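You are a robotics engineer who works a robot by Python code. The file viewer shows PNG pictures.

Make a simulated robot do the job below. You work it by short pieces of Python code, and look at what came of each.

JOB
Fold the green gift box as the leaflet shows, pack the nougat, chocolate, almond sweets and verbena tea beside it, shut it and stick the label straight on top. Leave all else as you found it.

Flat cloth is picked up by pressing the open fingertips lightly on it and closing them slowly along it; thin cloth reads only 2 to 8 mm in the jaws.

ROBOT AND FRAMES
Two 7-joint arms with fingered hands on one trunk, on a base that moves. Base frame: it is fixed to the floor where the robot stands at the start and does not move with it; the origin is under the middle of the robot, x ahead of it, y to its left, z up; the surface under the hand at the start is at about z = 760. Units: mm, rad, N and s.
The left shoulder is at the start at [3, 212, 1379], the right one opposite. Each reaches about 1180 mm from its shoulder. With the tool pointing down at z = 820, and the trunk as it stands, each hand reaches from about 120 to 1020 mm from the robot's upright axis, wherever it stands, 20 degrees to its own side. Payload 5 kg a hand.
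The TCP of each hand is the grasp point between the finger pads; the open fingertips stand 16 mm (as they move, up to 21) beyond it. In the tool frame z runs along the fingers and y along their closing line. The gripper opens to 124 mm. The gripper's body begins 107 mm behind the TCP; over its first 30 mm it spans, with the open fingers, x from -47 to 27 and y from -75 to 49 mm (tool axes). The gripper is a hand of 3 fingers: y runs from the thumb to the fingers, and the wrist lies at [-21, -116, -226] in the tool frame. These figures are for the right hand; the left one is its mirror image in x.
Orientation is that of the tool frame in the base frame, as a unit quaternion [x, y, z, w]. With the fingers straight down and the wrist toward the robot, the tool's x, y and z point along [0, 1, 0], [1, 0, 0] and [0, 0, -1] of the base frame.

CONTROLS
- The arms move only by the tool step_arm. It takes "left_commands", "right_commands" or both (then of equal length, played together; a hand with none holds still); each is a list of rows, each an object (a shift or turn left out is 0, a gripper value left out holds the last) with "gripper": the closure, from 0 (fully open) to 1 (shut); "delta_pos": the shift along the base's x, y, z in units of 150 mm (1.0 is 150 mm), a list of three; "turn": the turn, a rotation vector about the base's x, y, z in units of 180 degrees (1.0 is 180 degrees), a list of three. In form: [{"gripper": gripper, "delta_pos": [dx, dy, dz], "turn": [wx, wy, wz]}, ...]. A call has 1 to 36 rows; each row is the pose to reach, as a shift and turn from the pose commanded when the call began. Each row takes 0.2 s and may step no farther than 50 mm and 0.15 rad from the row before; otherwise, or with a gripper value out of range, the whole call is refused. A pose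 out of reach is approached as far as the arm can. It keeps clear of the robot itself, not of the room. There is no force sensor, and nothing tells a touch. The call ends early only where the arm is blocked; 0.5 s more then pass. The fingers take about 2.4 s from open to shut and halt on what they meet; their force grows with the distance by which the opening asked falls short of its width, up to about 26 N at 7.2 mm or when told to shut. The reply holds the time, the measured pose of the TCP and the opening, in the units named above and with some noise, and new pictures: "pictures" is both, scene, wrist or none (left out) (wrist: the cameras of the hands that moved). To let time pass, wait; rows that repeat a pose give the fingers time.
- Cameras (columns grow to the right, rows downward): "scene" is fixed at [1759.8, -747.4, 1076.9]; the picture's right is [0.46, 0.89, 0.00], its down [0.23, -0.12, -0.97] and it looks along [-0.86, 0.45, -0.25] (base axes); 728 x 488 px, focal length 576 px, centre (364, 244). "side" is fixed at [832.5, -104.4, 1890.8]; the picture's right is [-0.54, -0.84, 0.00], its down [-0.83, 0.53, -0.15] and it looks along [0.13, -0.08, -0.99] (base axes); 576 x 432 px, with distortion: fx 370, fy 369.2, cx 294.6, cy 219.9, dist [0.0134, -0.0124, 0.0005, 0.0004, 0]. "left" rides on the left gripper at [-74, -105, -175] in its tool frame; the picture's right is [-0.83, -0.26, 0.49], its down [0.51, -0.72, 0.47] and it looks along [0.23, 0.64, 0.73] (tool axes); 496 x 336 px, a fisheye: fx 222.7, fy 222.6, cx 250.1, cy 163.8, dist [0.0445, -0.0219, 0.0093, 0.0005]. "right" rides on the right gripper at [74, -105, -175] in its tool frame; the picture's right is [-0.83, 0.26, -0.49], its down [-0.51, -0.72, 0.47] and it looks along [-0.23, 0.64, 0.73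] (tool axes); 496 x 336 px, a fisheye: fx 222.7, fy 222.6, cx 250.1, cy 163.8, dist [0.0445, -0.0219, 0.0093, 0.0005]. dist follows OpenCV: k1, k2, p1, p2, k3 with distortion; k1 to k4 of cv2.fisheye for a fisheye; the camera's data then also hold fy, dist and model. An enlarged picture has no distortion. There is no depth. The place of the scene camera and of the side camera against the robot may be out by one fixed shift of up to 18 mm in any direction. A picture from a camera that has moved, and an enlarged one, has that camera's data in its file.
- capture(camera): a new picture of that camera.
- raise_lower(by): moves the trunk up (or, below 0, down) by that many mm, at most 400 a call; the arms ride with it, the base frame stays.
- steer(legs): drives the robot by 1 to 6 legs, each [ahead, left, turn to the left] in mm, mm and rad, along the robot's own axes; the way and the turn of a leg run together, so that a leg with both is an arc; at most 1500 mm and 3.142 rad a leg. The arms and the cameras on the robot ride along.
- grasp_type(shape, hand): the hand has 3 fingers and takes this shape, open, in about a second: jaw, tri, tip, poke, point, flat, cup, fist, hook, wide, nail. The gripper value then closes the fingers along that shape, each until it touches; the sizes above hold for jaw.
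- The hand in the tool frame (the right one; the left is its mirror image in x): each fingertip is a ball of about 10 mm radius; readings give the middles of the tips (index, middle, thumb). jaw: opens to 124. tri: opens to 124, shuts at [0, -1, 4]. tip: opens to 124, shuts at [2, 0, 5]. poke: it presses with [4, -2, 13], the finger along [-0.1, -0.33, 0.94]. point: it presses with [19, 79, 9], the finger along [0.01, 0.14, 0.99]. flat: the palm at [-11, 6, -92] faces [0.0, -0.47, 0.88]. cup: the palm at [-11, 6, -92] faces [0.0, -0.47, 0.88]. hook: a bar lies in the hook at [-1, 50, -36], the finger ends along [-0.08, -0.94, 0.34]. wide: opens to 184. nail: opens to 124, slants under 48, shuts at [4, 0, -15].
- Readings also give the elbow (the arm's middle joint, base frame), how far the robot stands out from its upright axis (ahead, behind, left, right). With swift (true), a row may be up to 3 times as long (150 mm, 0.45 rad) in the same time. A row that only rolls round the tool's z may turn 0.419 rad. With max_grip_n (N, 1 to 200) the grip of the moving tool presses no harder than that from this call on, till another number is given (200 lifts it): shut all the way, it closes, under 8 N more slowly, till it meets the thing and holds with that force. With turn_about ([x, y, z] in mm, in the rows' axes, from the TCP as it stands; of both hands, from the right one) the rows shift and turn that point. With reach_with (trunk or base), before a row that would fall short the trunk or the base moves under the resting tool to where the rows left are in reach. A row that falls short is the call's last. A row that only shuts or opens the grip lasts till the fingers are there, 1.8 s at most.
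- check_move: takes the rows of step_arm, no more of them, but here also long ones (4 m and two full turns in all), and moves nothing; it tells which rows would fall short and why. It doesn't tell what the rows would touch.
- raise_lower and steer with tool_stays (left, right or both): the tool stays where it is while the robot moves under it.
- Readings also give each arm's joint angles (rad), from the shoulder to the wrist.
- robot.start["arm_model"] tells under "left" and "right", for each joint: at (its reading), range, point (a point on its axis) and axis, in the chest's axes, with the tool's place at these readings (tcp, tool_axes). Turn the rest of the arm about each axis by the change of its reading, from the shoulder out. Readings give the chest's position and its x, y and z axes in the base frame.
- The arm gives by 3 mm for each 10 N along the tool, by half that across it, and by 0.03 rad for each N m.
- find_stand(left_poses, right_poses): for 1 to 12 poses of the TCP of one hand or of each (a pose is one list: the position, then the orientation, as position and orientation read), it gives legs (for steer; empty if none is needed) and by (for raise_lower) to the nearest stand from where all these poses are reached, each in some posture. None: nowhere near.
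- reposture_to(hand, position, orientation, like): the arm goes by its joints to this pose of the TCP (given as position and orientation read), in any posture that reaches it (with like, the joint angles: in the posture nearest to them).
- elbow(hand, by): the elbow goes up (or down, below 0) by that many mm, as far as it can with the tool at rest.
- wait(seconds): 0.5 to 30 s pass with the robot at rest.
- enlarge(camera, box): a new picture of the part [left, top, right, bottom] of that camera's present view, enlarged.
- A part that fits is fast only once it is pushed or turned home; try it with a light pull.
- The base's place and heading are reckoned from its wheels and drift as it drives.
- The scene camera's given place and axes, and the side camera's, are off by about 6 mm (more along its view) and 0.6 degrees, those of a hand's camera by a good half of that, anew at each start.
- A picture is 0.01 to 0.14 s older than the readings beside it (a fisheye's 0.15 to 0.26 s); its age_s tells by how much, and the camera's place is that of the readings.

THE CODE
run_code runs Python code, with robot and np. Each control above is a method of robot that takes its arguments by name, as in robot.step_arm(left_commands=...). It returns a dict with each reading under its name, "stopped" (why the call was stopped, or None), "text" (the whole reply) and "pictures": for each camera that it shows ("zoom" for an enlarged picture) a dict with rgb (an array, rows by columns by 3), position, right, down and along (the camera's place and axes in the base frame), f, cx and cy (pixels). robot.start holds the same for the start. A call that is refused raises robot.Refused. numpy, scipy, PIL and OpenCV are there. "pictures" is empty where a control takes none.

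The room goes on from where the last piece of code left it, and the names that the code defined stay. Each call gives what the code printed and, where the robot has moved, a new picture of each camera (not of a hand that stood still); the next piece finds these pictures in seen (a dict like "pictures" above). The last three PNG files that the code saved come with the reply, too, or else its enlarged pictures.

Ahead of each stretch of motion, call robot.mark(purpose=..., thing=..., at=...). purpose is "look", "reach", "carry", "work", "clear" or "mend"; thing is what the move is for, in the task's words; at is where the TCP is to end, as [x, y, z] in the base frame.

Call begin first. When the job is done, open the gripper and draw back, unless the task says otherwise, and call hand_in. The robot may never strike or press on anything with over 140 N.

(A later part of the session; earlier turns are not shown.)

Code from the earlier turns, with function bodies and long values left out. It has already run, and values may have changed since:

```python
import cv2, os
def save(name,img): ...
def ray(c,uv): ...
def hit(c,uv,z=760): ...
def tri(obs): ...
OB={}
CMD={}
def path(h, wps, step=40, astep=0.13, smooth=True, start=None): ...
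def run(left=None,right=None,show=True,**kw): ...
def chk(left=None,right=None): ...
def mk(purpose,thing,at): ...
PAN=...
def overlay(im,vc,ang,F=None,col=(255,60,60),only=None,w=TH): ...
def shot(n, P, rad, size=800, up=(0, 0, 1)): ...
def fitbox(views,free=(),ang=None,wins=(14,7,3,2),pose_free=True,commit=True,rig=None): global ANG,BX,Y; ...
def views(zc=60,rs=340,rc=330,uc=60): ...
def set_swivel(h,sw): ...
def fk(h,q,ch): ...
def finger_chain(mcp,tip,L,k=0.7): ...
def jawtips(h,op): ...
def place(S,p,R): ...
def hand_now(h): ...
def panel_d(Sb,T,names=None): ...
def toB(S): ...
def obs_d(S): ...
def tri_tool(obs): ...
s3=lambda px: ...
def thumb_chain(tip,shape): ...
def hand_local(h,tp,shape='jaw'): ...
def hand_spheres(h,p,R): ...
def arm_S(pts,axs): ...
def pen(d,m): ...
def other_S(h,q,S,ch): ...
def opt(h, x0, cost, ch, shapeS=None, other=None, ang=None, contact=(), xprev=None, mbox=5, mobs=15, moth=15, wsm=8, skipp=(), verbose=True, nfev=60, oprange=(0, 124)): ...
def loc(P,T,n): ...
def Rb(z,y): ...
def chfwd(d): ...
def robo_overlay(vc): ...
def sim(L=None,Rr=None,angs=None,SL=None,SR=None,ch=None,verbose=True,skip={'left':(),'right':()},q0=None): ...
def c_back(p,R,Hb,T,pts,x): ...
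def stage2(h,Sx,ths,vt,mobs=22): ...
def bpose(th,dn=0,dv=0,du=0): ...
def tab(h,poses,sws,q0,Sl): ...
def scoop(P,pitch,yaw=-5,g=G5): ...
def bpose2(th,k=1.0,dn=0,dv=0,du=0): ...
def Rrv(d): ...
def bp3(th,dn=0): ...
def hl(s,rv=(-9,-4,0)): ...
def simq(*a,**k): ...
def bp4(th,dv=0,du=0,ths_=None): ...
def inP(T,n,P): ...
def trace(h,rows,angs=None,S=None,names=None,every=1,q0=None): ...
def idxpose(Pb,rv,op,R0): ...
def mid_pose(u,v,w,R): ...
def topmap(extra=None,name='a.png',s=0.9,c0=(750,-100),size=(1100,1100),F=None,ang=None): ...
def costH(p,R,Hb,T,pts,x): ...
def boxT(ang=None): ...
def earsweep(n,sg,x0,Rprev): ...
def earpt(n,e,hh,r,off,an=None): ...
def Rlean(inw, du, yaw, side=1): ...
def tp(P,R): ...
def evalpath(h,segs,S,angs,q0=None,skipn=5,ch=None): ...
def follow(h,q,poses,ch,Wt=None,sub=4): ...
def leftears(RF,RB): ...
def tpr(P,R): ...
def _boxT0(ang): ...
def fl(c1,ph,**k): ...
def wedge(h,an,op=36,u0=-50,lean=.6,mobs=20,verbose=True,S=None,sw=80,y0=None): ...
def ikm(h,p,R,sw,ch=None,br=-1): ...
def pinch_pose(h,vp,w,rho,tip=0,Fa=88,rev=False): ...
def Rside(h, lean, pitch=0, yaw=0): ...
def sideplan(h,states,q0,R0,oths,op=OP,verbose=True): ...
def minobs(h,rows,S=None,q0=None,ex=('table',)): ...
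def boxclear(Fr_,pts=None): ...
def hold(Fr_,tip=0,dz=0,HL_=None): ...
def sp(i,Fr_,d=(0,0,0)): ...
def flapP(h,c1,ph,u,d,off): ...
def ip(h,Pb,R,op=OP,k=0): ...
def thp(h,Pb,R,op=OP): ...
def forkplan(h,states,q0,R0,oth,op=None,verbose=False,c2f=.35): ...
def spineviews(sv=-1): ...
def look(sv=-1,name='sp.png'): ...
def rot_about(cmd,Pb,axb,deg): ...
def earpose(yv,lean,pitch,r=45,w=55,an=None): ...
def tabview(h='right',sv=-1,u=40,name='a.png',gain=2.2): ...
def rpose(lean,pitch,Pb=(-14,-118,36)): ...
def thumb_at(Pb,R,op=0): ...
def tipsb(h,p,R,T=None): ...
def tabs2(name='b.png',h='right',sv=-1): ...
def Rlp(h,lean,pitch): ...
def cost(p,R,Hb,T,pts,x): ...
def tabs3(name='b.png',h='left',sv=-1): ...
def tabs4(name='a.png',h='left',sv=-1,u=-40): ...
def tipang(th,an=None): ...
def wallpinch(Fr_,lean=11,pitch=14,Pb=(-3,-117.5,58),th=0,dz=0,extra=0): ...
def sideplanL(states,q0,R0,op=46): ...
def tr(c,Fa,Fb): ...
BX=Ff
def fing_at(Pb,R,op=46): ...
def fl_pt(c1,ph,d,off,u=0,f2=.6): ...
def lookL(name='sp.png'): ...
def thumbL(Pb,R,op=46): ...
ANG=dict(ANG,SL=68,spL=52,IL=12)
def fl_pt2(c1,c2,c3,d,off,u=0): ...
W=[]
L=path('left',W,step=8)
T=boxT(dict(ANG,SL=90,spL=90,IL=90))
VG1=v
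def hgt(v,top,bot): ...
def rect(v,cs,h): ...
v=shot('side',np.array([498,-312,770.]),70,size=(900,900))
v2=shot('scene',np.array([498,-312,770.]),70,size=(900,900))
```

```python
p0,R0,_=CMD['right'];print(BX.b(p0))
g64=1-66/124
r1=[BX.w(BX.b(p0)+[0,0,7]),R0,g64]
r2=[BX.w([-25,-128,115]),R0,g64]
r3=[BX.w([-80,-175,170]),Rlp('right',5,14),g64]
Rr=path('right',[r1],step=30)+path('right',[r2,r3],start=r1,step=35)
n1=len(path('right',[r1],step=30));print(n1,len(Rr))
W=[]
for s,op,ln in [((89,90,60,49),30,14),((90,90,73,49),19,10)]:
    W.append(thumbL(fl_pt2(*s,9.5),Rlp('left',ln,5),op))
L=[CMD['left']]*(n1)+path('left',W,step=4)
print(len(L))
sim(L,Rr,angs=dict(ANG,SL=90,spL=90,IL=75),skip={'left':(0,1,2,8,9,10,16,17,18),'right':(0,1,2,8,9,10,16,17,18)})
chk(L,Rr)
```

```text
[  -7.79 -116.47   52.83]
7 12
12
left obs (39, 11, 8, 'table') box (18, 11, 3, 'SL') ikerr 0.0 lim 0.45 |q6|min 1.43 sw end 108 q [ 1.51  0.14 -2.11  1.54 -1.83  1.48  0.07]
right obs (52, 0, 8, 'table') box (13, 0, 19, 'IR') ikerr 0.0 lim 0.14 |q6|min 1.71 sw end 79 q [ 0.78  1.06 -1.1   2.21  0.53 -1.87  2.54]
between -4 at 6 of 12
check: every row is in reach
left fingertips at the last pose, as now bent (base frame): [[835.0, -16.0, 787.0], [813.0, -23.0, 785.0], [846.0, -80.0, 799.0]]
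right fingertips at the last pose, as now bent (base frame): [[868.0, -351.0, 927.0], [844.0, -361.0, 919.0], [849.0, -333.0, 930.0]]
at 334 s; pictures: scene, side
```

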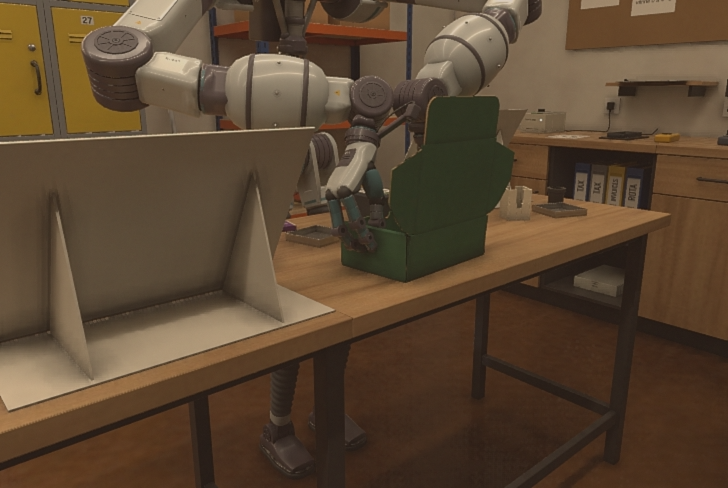

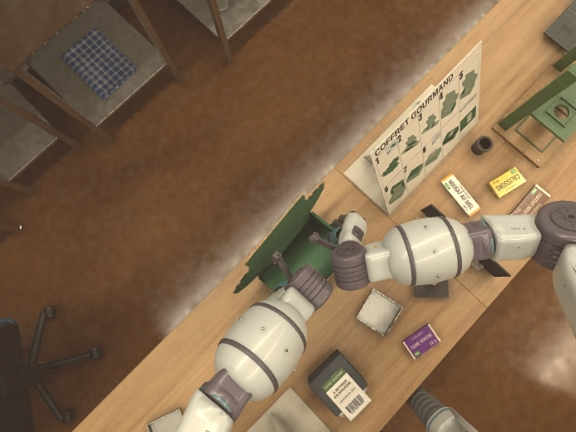

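```python
mk('work','left side wall of the gift box',L[-1][0])
r=run(left=L,right=Rr)
lookL('a.png');tabs4('b.png',h='left',sv=1,u=48)
V=views();save('c.png',V[0]['rgb'])
```

```text
left jaw tcp(box) [  1.56 114.37  38.9 ] err [1.52 4.34 0.17] [-0.08 -0.25  0.09] open 24.9 sw 107 (171, 'lstand')
    tips(tool) [[-7.7, 19.6, 4.3], [16.8, 20.7, 4.6], [0.6, -20.2, 2.4]] box [[9.9, 132.9, 32.0], [-14.4, 133.9, 29.2], [0.9, 94.1, 40.0]] q [1.497, 0.154, -2.091, 1.555, -1.854, 1.503, 0.072]
right jaw tcp(box) [ -79.11 -176.23  171.7 ] err [ 0.89 -1.23  1.7 ] [ 0.2  -0.44  0.02] open 64.8 sw 79 (111, 'leaflet')
    tips(tool) [[9.3, 43.4, 5.9], [-14.9, 43.1, 4.7], [0.3, -44.1, 4.6]] box [[-67.7, -218.9, 164.5], [-91.4, -218.7, 159.7], [-78.7, -131.9, 171.2]] q [0.784, 1.065, -1.094, 2.22, 0.531, -1.868, 2.545]
at 338 s; pictures: scene, right, left, side, a.png, b.png, c.png
```

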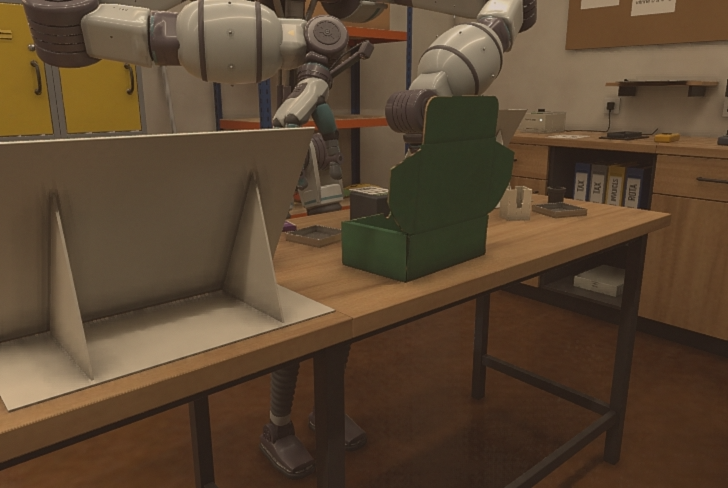

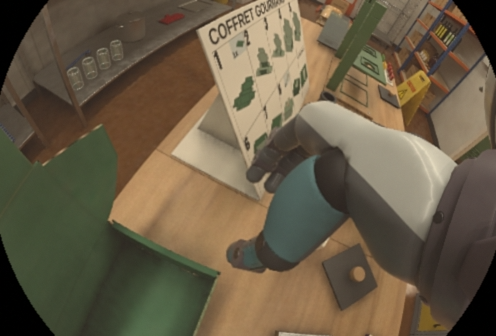

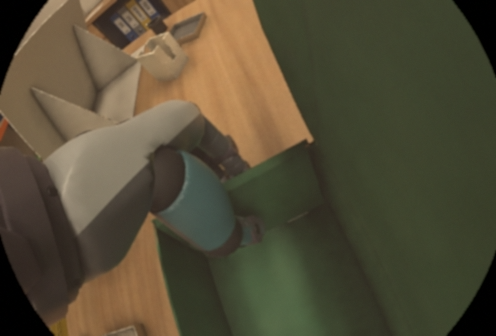

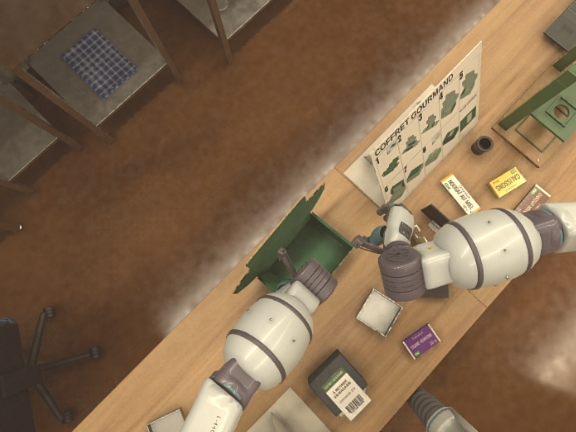

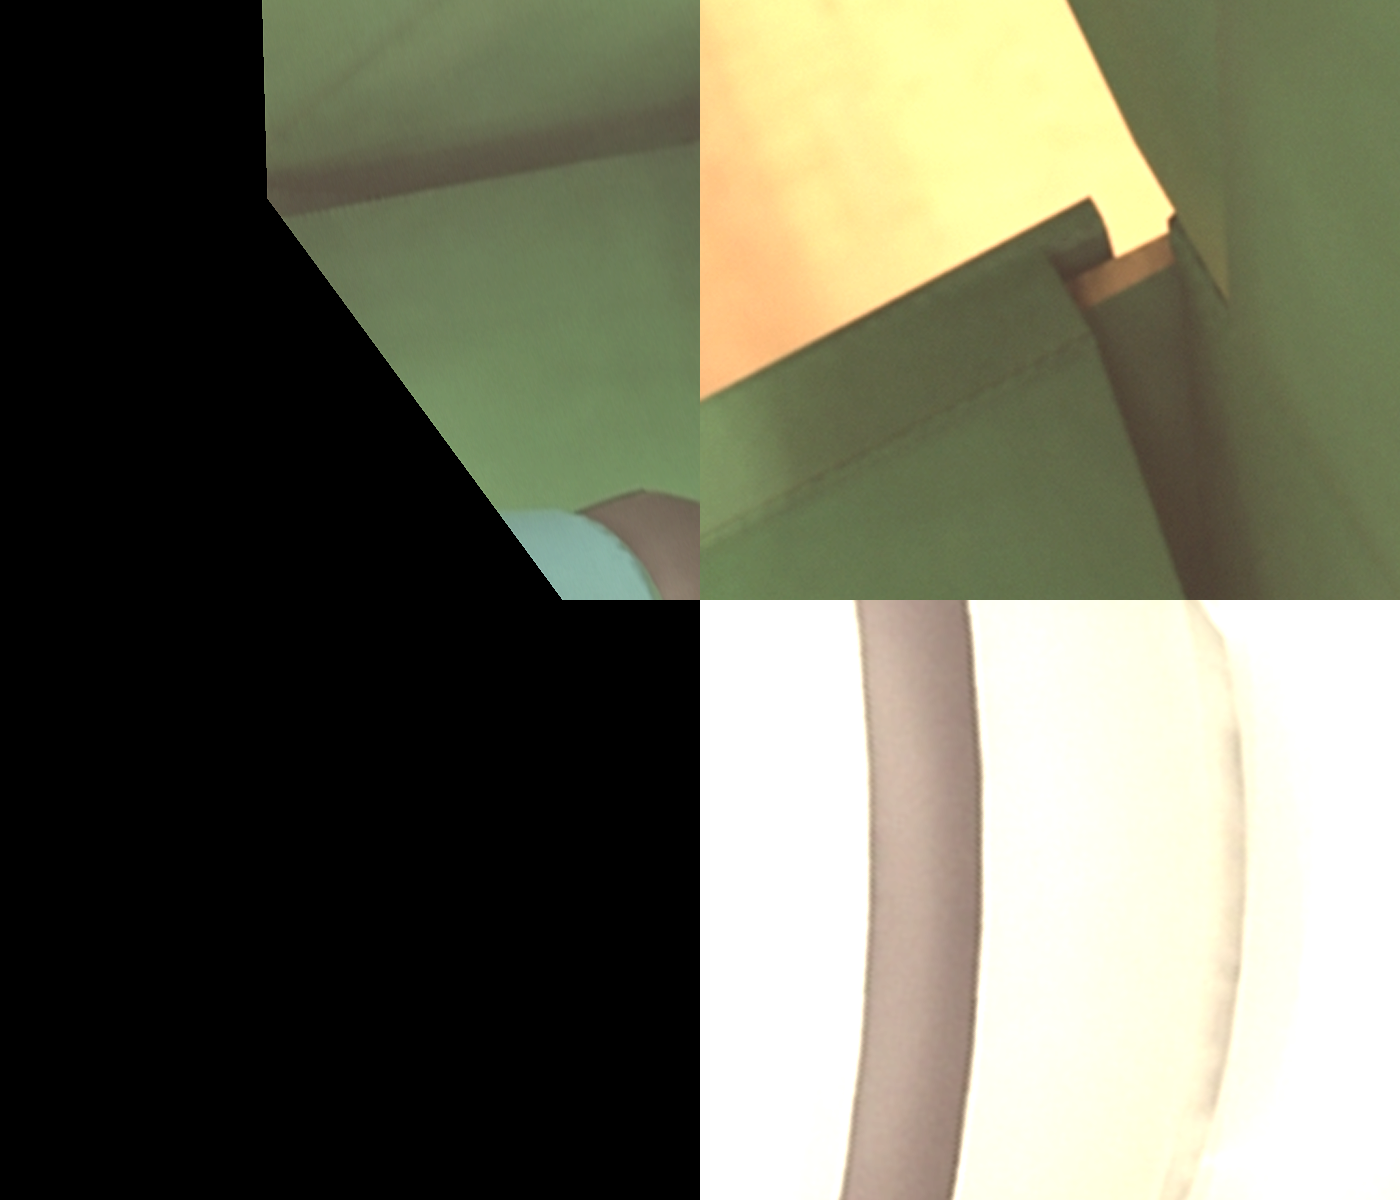

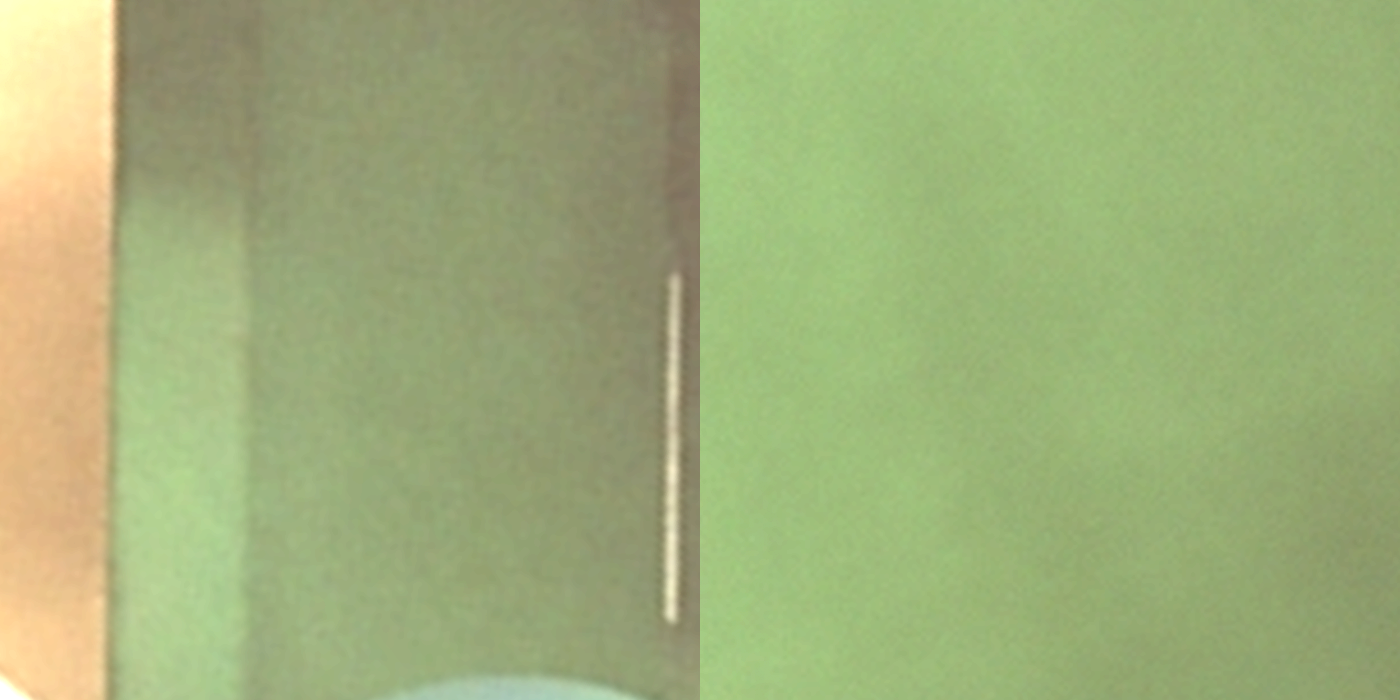

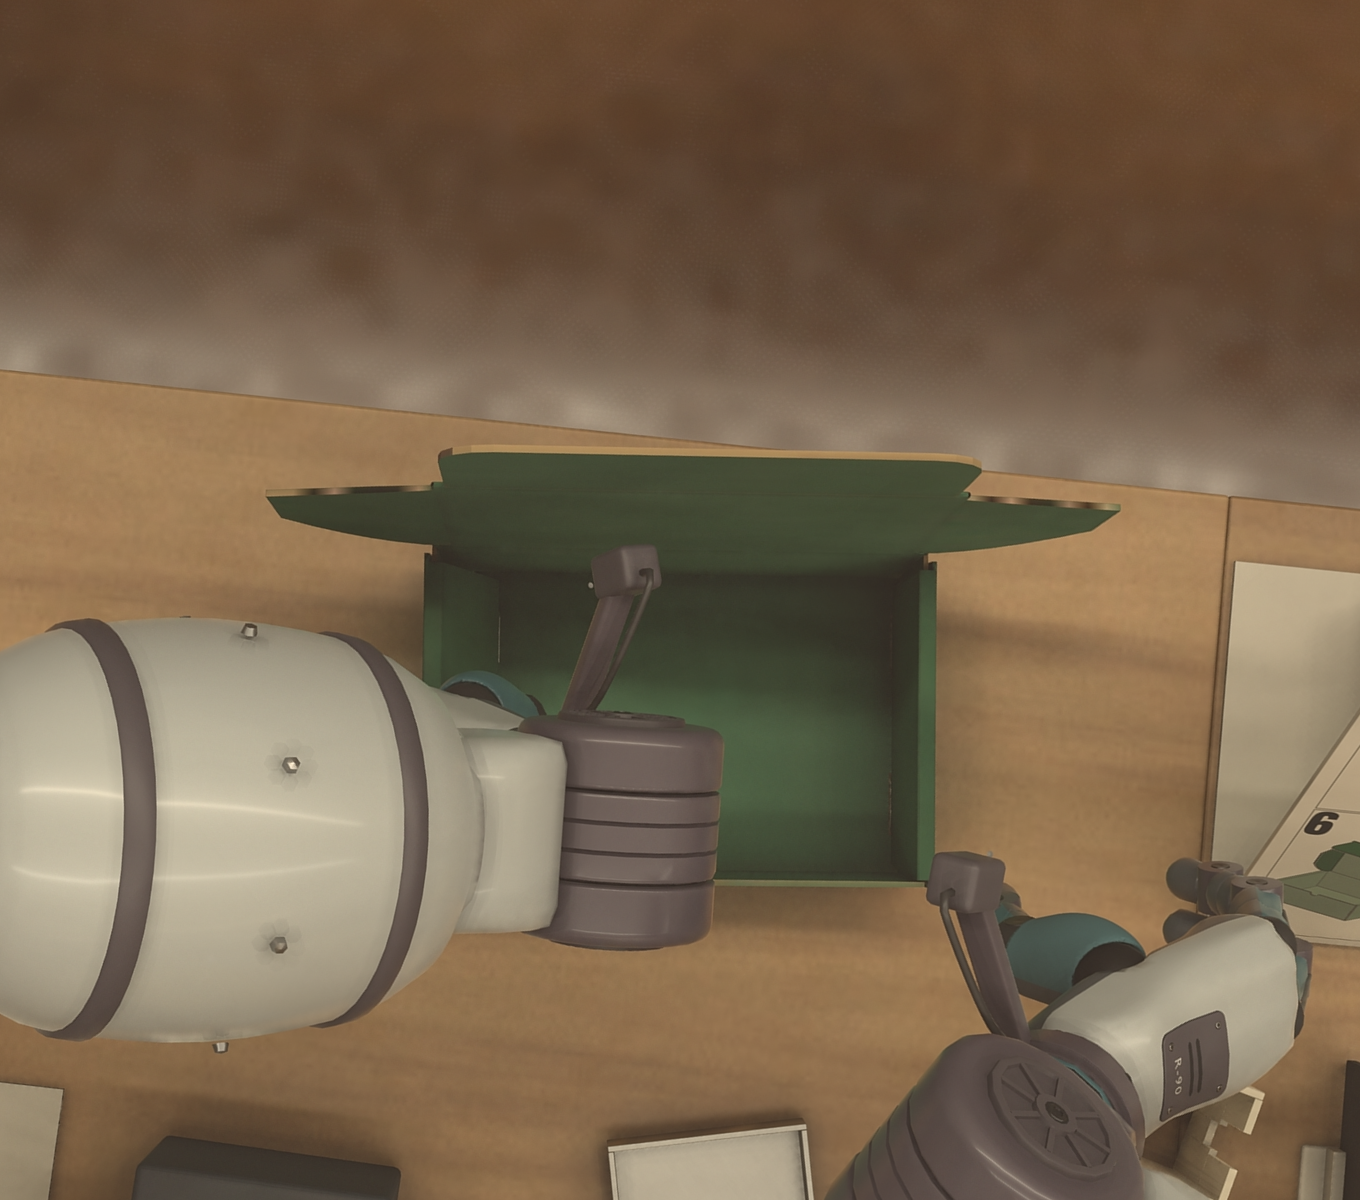

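```python
print(BX.b(CMD['left'][0]))
w=[BX.w([0,116.5,36.5]),Rlp('left',9,5),1.0]
L=path('left',[w],step=2);L+=[L[-1]]*3;print(len(L))
r=run(left=L)
def tabsL(name='b.png',h='left',sv=1,u=42):
    v1=shot('side',BX.w([u,sv*113,3]),30,size=(700,700));v2=shot(h,BX.w([u+4,sv*110,4]),24,size=(700,700))
    save(name,np.clip(np.hstack([v1['rgb']*2.4,v2['rgb']*2.2]),0,255).astype(np.uint8))
tabsL()
save('a.png',np.clip(shot('left',BX.w([72,119,82]),22,size=(700,600))['rgb']*1.8,0,255).astype(np.uint8))
```

```text
[  0.04 110.02  38.73]
7
left jaw tcp(box) [  1.79 115.03  38.7 ] err [ 1.79 -1.47  2.2 ] [-0.24 -0.17  0.01] open 21.2 sw 105 (168, 'lstand')
    tips(tool) [[-8.0, 17.6, 3.8], [14.9, 19.2, 3.9], [0.6, -20.2, 2.4]] box [[10.3, 131.8, 32.9], [-12.4, 133.3, 30.4], [1.1, 94.7, 39.5]] q [1.477, 0.161, -2.07, 1.548, -1.869, 1.531, 0.059]
right jaw tcp(box) [ -80.93 -175.08  171.9 ] err [-0.93 -0.08  1.9 ] [ 0.33 -0.34  0.04] open 64.8 sw 79 (112, 'leaflet')
    tips(tool) [[9.3, 43.4, 5.9], [-14.9, 43.1, 4.7], [0.3, -44.1, 4.6]] box [[-69.5, -217.8, 164.6], [-93.2, -217.5, 159.8], [-80.5, -130.7, 171.5]] q [0.78, 1.063, -1.096, 2.217, 0.531, -1.866, 2.545]
at 339 s; pictures: scene, left, side, b.png, a.png
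```

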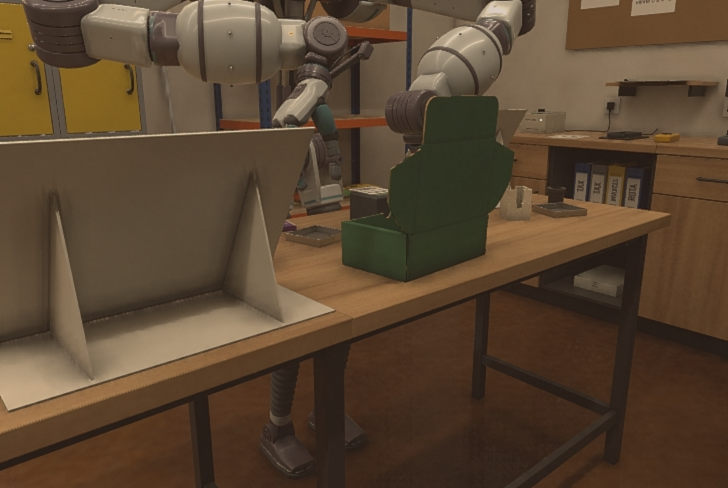

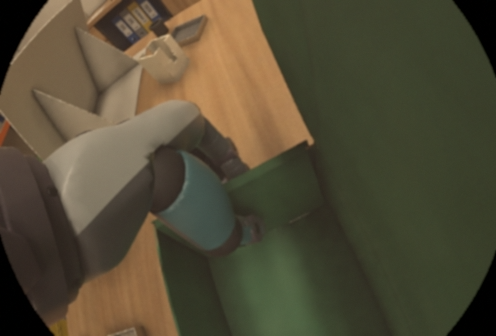

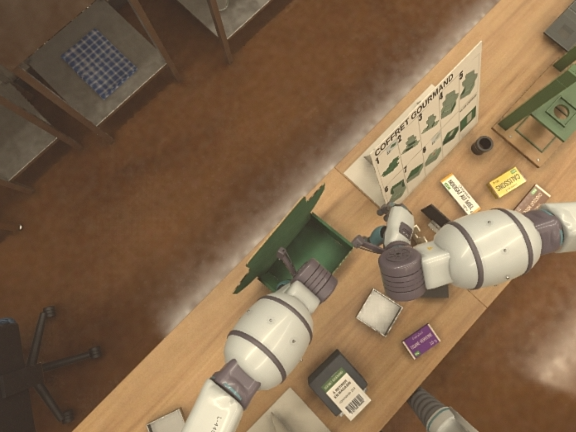

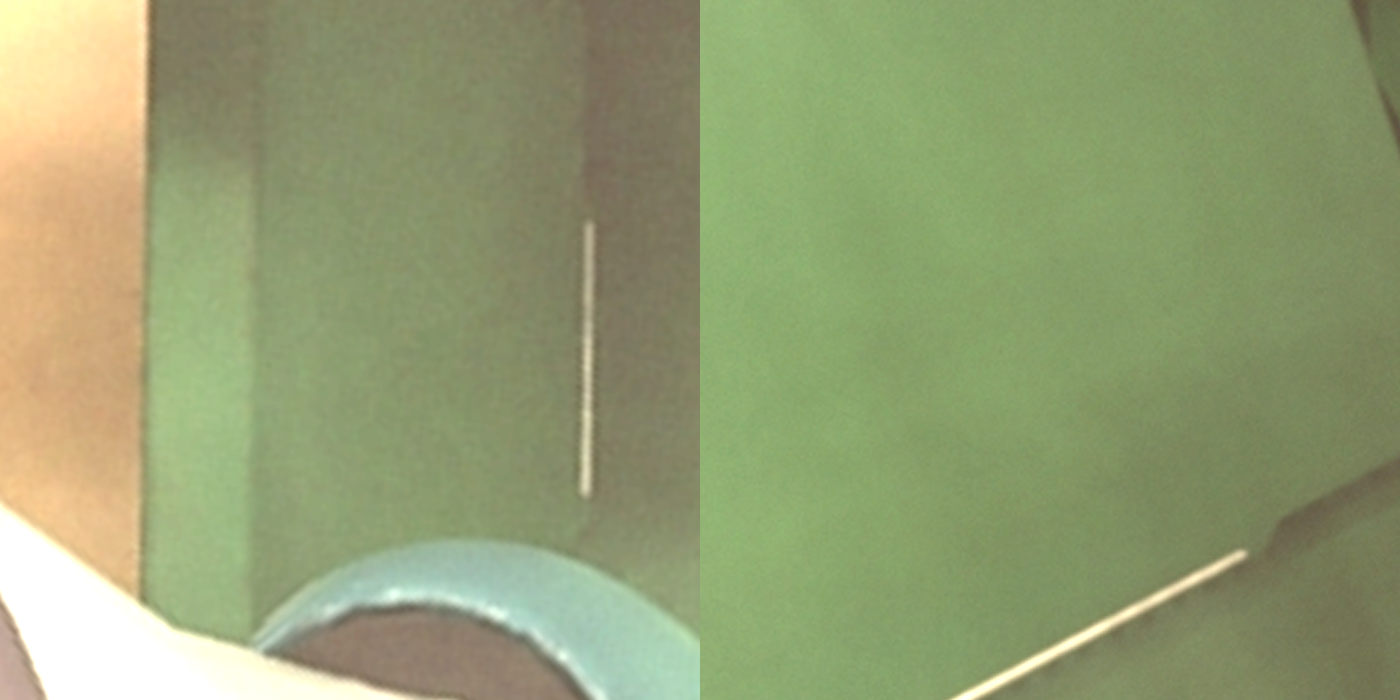

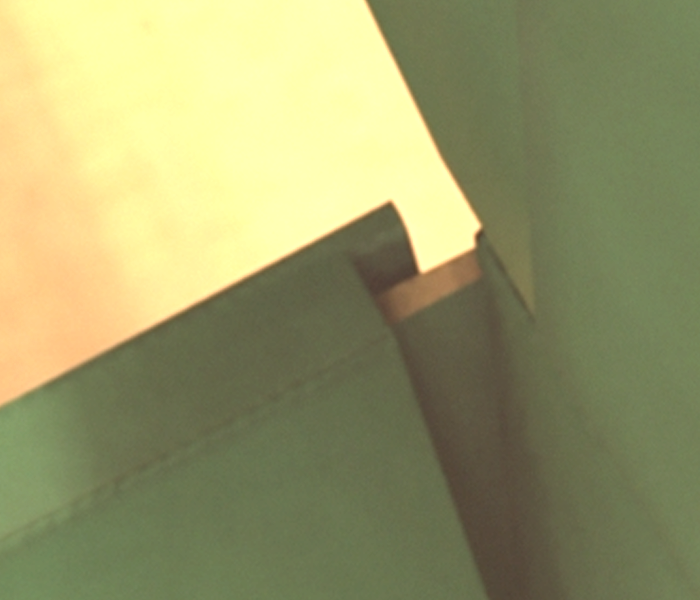

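```python
V=views();F,A=fitbox(V,['B','F'],ang=dict(ANG,SL=90,spL=90,IL=74))
ln=-8
Rn=Rlp('left',ln,3)
w1=thumbL(fl_pt2(90,90,70,50,9.5),Rlp('left',7,5),32)
w2=thumbL(fl_pt2(90,90,70,69,9.5),Rn,38)
w3=thumbL(fl_pt2(90,90,74,69,9.0),Rn,27)
w4=[BX.w([0,117.5,23]),Rn,1.0]
for w in(w1,w2,w3,w4): print(BX.b(w[0]).round(1),tipsb('left',w[0],w[1],jawtips('left',124*(1-w[2]))).round(1).tolist())
L=path('left',[w1,w2,w3,w4],step=6,smooth=False)
sim(L,None,angs=dict(ANG,SL=90,spL=90,IL=80),skip={'left':(0,1,8,9,16,17)})
print(hand_local('left',jawtips('left',27)).round())
```

```text
fit [ 1.55  2.63 -0.6 ] {'B': 86.4, 'F': 89.2} med res 0.46 {'F': 20, 'B': 1, 'lid': 4, 'tuck': 49, 'dL': 54, 'spL': 2, 'eBR': 1, 'dR': 45, 'SR': 27, 'spR': 18, 'eFR': 3, 'IR': 1}
[  0.  113.9  39.4] [[8.7, 138.6, 32.5], [-15.2, 139.1, 29.9], [0.0, 87.7, 39.6]]
[ -0.4 109.5  28.7] [[7.6, 138.4, 28.7], [-16.3, 138.9, 27.0], [0.0, 81.2, 21.7]]
[ -0.3 108.9  25.6] [[7.7, 132.3, 24.8], [-16.2, 132.9, 23.1], [-0.0, 86.0, 19.4]]
[  0.  117.5  23. ] [[8.2, 127.5, 20.3], [-15.8, 128.1, 18.6], [0.2, 108.0, 18.6]]
left obs (28, 7, 16, 'table') box (-2, 8, 18, 'IL') ikerr 0.0 lim 0.25 |q6|min 1.54 sw end 109 q [ 1.44 -0.01 -2.14  1.31 -1.78  1.75 -0.02]
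right obs (63, 0, 2, 'leaflet') box (76, 0, 16, 'SR') ikerr 0.0 lim 0.13 |q6|min 1.87 sw end 79 q [ 0.79  1.05 -1.1   2.21  0.53 -1.87  2.54]
between 40 at 5 of 9
[[  -8.   23.    4.   10.]
 [  -8.   29.   -3.   10.]
 [  -9.   35.  -11.   12.]
 [ -10.   39.  -26.   10.]
 [ -11.   44.  -41.   13.]
 [ -12.   42.  -60.   12.]
 [ -14.   39.  -79.   12.]
 [ -15.   36.  -98.   14.]
 [  16.   24.    5.   10.]
 [  16.   32.   -1.   10.]
 [  16.   40.   -7.   12.]
 [  16.   48.  -23.   10.]
 [  16.   56.  -39.   13.]
 [  15.   51.  -58.   12.]
 [  15.   46.  -78.   12.]
 [  15.   41.  -98.   14.]
 [   0.  -24.    3.   10.]
 [  -1.  -29.   -8.   10.]
 [  -2.  -35.  -19.   13.]
 [  -4.  -39.  -39.   12.]
 [  -6.  -43.  -58.   14.]
 [  -9.  -41.  -83.   19.]
 [ -12.  -39. -105.   19.]
 [ -10.   20. -103.   20.]
 [  12.   20. -103.   20.]
 [  -7.   -8. -116.   20.]
 [  16.   -8. -116.   20.]
 [  -2.  -34. -131.   21.]
 [  21.  -34. -131.   21.]
 [   8.  -58. -147.   21.]
 [  30.  -58. -147.   21.]
 [  21.  -72. -166.   38.]
 [ -75. -114. -186.   20.]
 [ -55. -102. -179.    8.]
 [ -35.  -91. -173.    8.]
 [ -18.  -81. -169.   10.]]
at 339 s; pictures: 3078_zoom.png, 3079_zoom.png, 3080_zoom.png
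```

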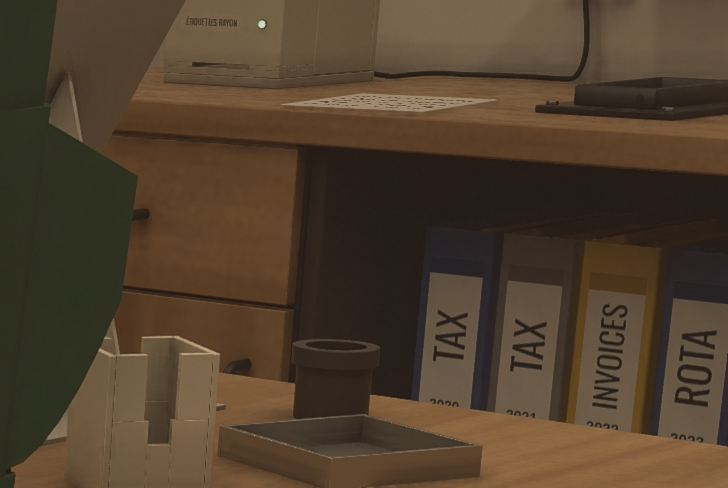

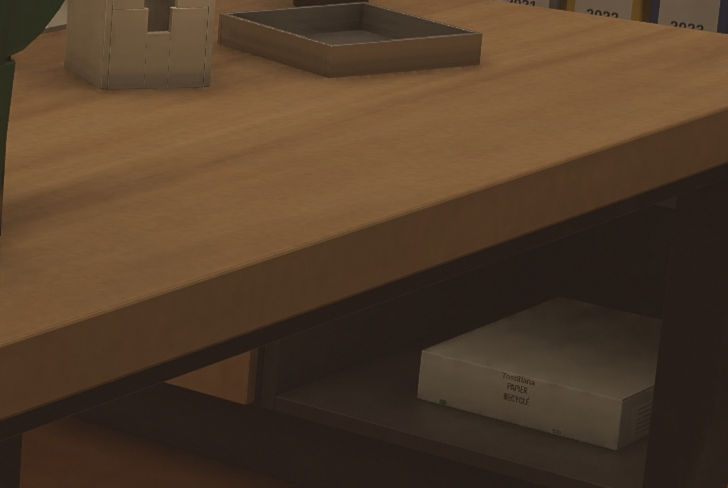

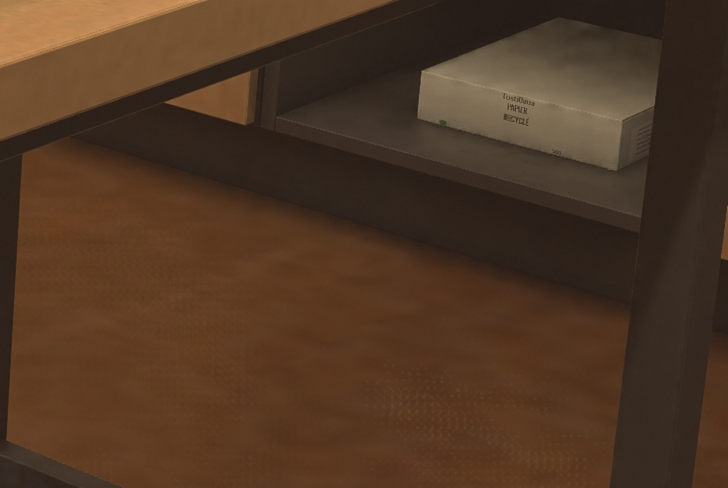

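```python
w1=fing_at([-4,132.4,33],Rlp('left',8,5),31)
w2=fing_at([-4,132.4,25.5],Rn,34)
w3=fing_at([-4,132.4,24],Rn,24)
w4=[BX.w([0,116.5,23.5]),Rn,1.0]
for w in(w1,w2,w3,w4): print(BX.b(w[0]).round(1),tipsb('left',w[0],w[1],jawtips('left',124*(1-w[2]))).round(1).tolist())
L=[w1]*3+path('left',[w2],start=w1,step=3,astep=.06)+path('left',[w3,w4],start=w2,step=2.5,smooth=False)+[w4]*3
print(len(L))
mk('work','left side wall of the gift box',w4[0])
r=run(left=L)
tabsL()
save('a.png',np.clip(shot('left',BX.w([72,119,82]),22,size=(700,600))['rgb']*1.8,0,255).astype(np.uint8))
```

```text
[ -0.7 108.1  41.5] [[7.9, 132.2, 34.3], [-15.9, 132.6, 31.7], [-0.8, 82.4, 42.1]]
[ -0.1 105.2  26.7] [[8.0, 132.1, 26.3], [-16.0, 132.7, 24.7], [0.3, 78.9, 20.0]]
[ -0.1 110.2  25.9] [[8.0, 132.1, 24.8], [-16.0, 132.7, 23.2], [0.2, 88.8, 19.9]]
[  0.  116.5  23.5] [[8.2, 126.5, 20.8], [-15.8, 127.1, 19.1], [0.2, 107.0, 19.1]]
17
left jaw tcp(box) [  3.12 117.38  23.3 ] err [ 3.12  0.88 -0.2 ] [-0.06 -0.35  0.18] open 22.5 sw 106 (183, 'disp')
    tips(tool) [[-8.0, 17.6, 3.8], [16.5, 19.8, 4.2], [-0.6, -21.3, 2.8]] box [[11.1, 135.4, 22.4], [-13.3, 137.5, 20.9], [4.1, 96.7, 17.6]] q [1.417, -0.002, -2.108, 1.311, -1.812, 1.773, -0.019]
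right jaw tcp(box) [ -79.48 -177.67  172.2 ] err [0.2 0.8 2.2] [ 0.21 -0.44  0.02] open 64.8 sw 79 (112, 'leaflet')
    tips(tool) [[9.3, 43.4, 5.9], [-14.9, 43.1, 4.7], [0.3, -44.1, 4.6]] box [[-67.6, -220.2, 165.0], [-91.3, -220.3, 160.2], [-79.5, -133.3, 171.7]] q [0.782, 1.063, -1.094, 2.218, 0.531, -1.868, 2.546]
at 344 s; pictures: scene, left, side, b.png, a.png
```

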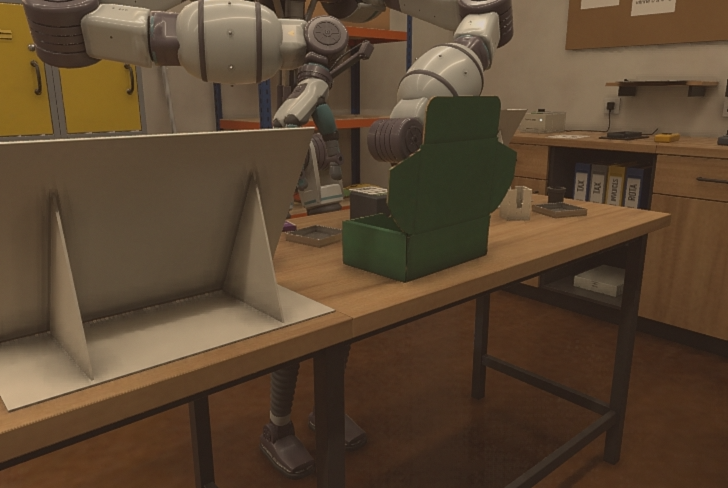

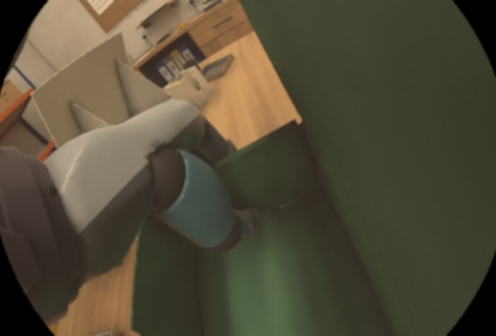

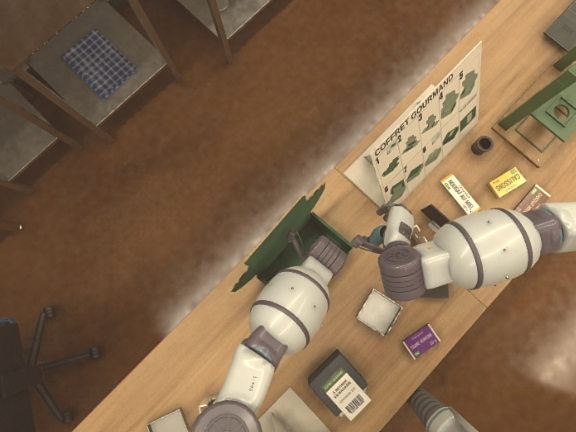

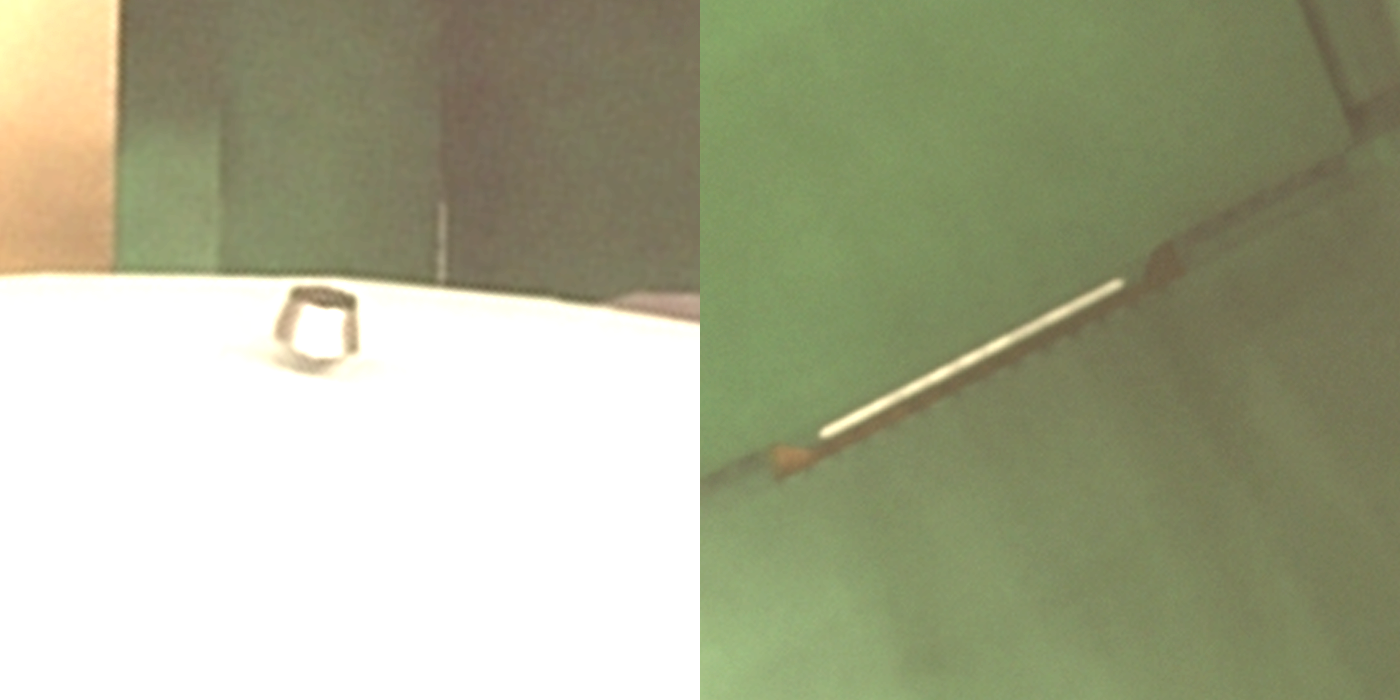

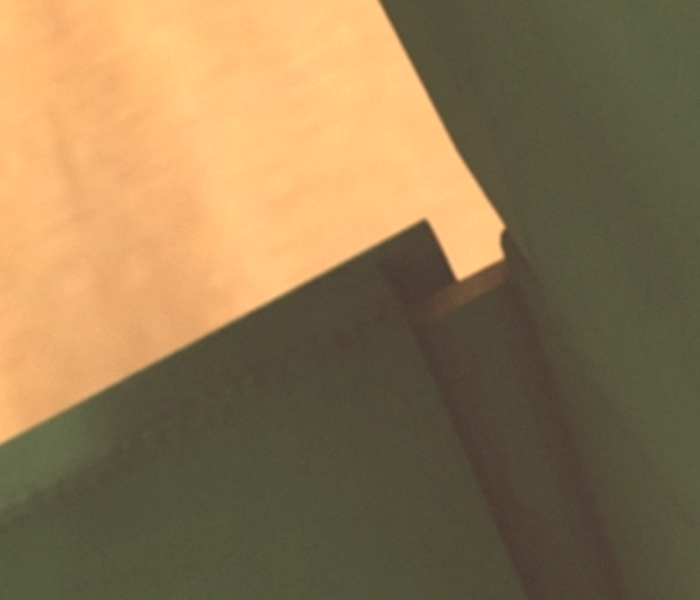

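```python
v1=shot('side',BX.w([42,113,3]),30,size=(700,700));v2=shot('left',BX.w([46,110,4]),24,size=(700,700))
P,e=tri([(v1,(443,203)),(v2,(422,283))]);print(BX.b(P),e)
print(BX.b(hit(v1,(443,203),759.3+4)),BX.b(hit(v2,(422,283),759.3+4)),BX.b(v2['position']),BX.b(v1['position']))
V=views();F,A=fitbox(V,['B','F','rol','SL'],ang=dict(ANG,SL=90,spL=90,IL=84),commit=False)
v3=shot('left',BX.w([40,110,40]),70,size=(1200,1000))
save('a.png',np.clip(v3['rgb']*2.2,0,255).astype(np.uint8));save('b.png',overlay(V[0]['rgb'],V[0],A,F));save('c.png',overlay(np.clip(V[1]['rgb']*1.5,0,255).astype(np.uint8),V[1],A,F))
```

```text
[ 53.6  104.44  15.25] [array([0.7, 3.5]), array([ 3.6, -3. ])]
[ 54.54 104.98   4.  ] [ 52.45 112.11   4.  ] [ 66.1  -11.29 183.41] [  -9.71   57.91 1123.78]
fit [ 2.47  0.39 -1.05] {'B': 86.1, 'F': 84.7, 'rol': -0.2, 'SL': 89.3} med res 0.48 {'B': 2, 'lid': 5, 'tuck': 49, 'dL': 53, 'spL': 1, 'dR': 46, 'SR': 27, 'spR': 19, 'F': 15, 'eFR': 9}
at 344 s; pictures: a.png, b.png, c.png
```

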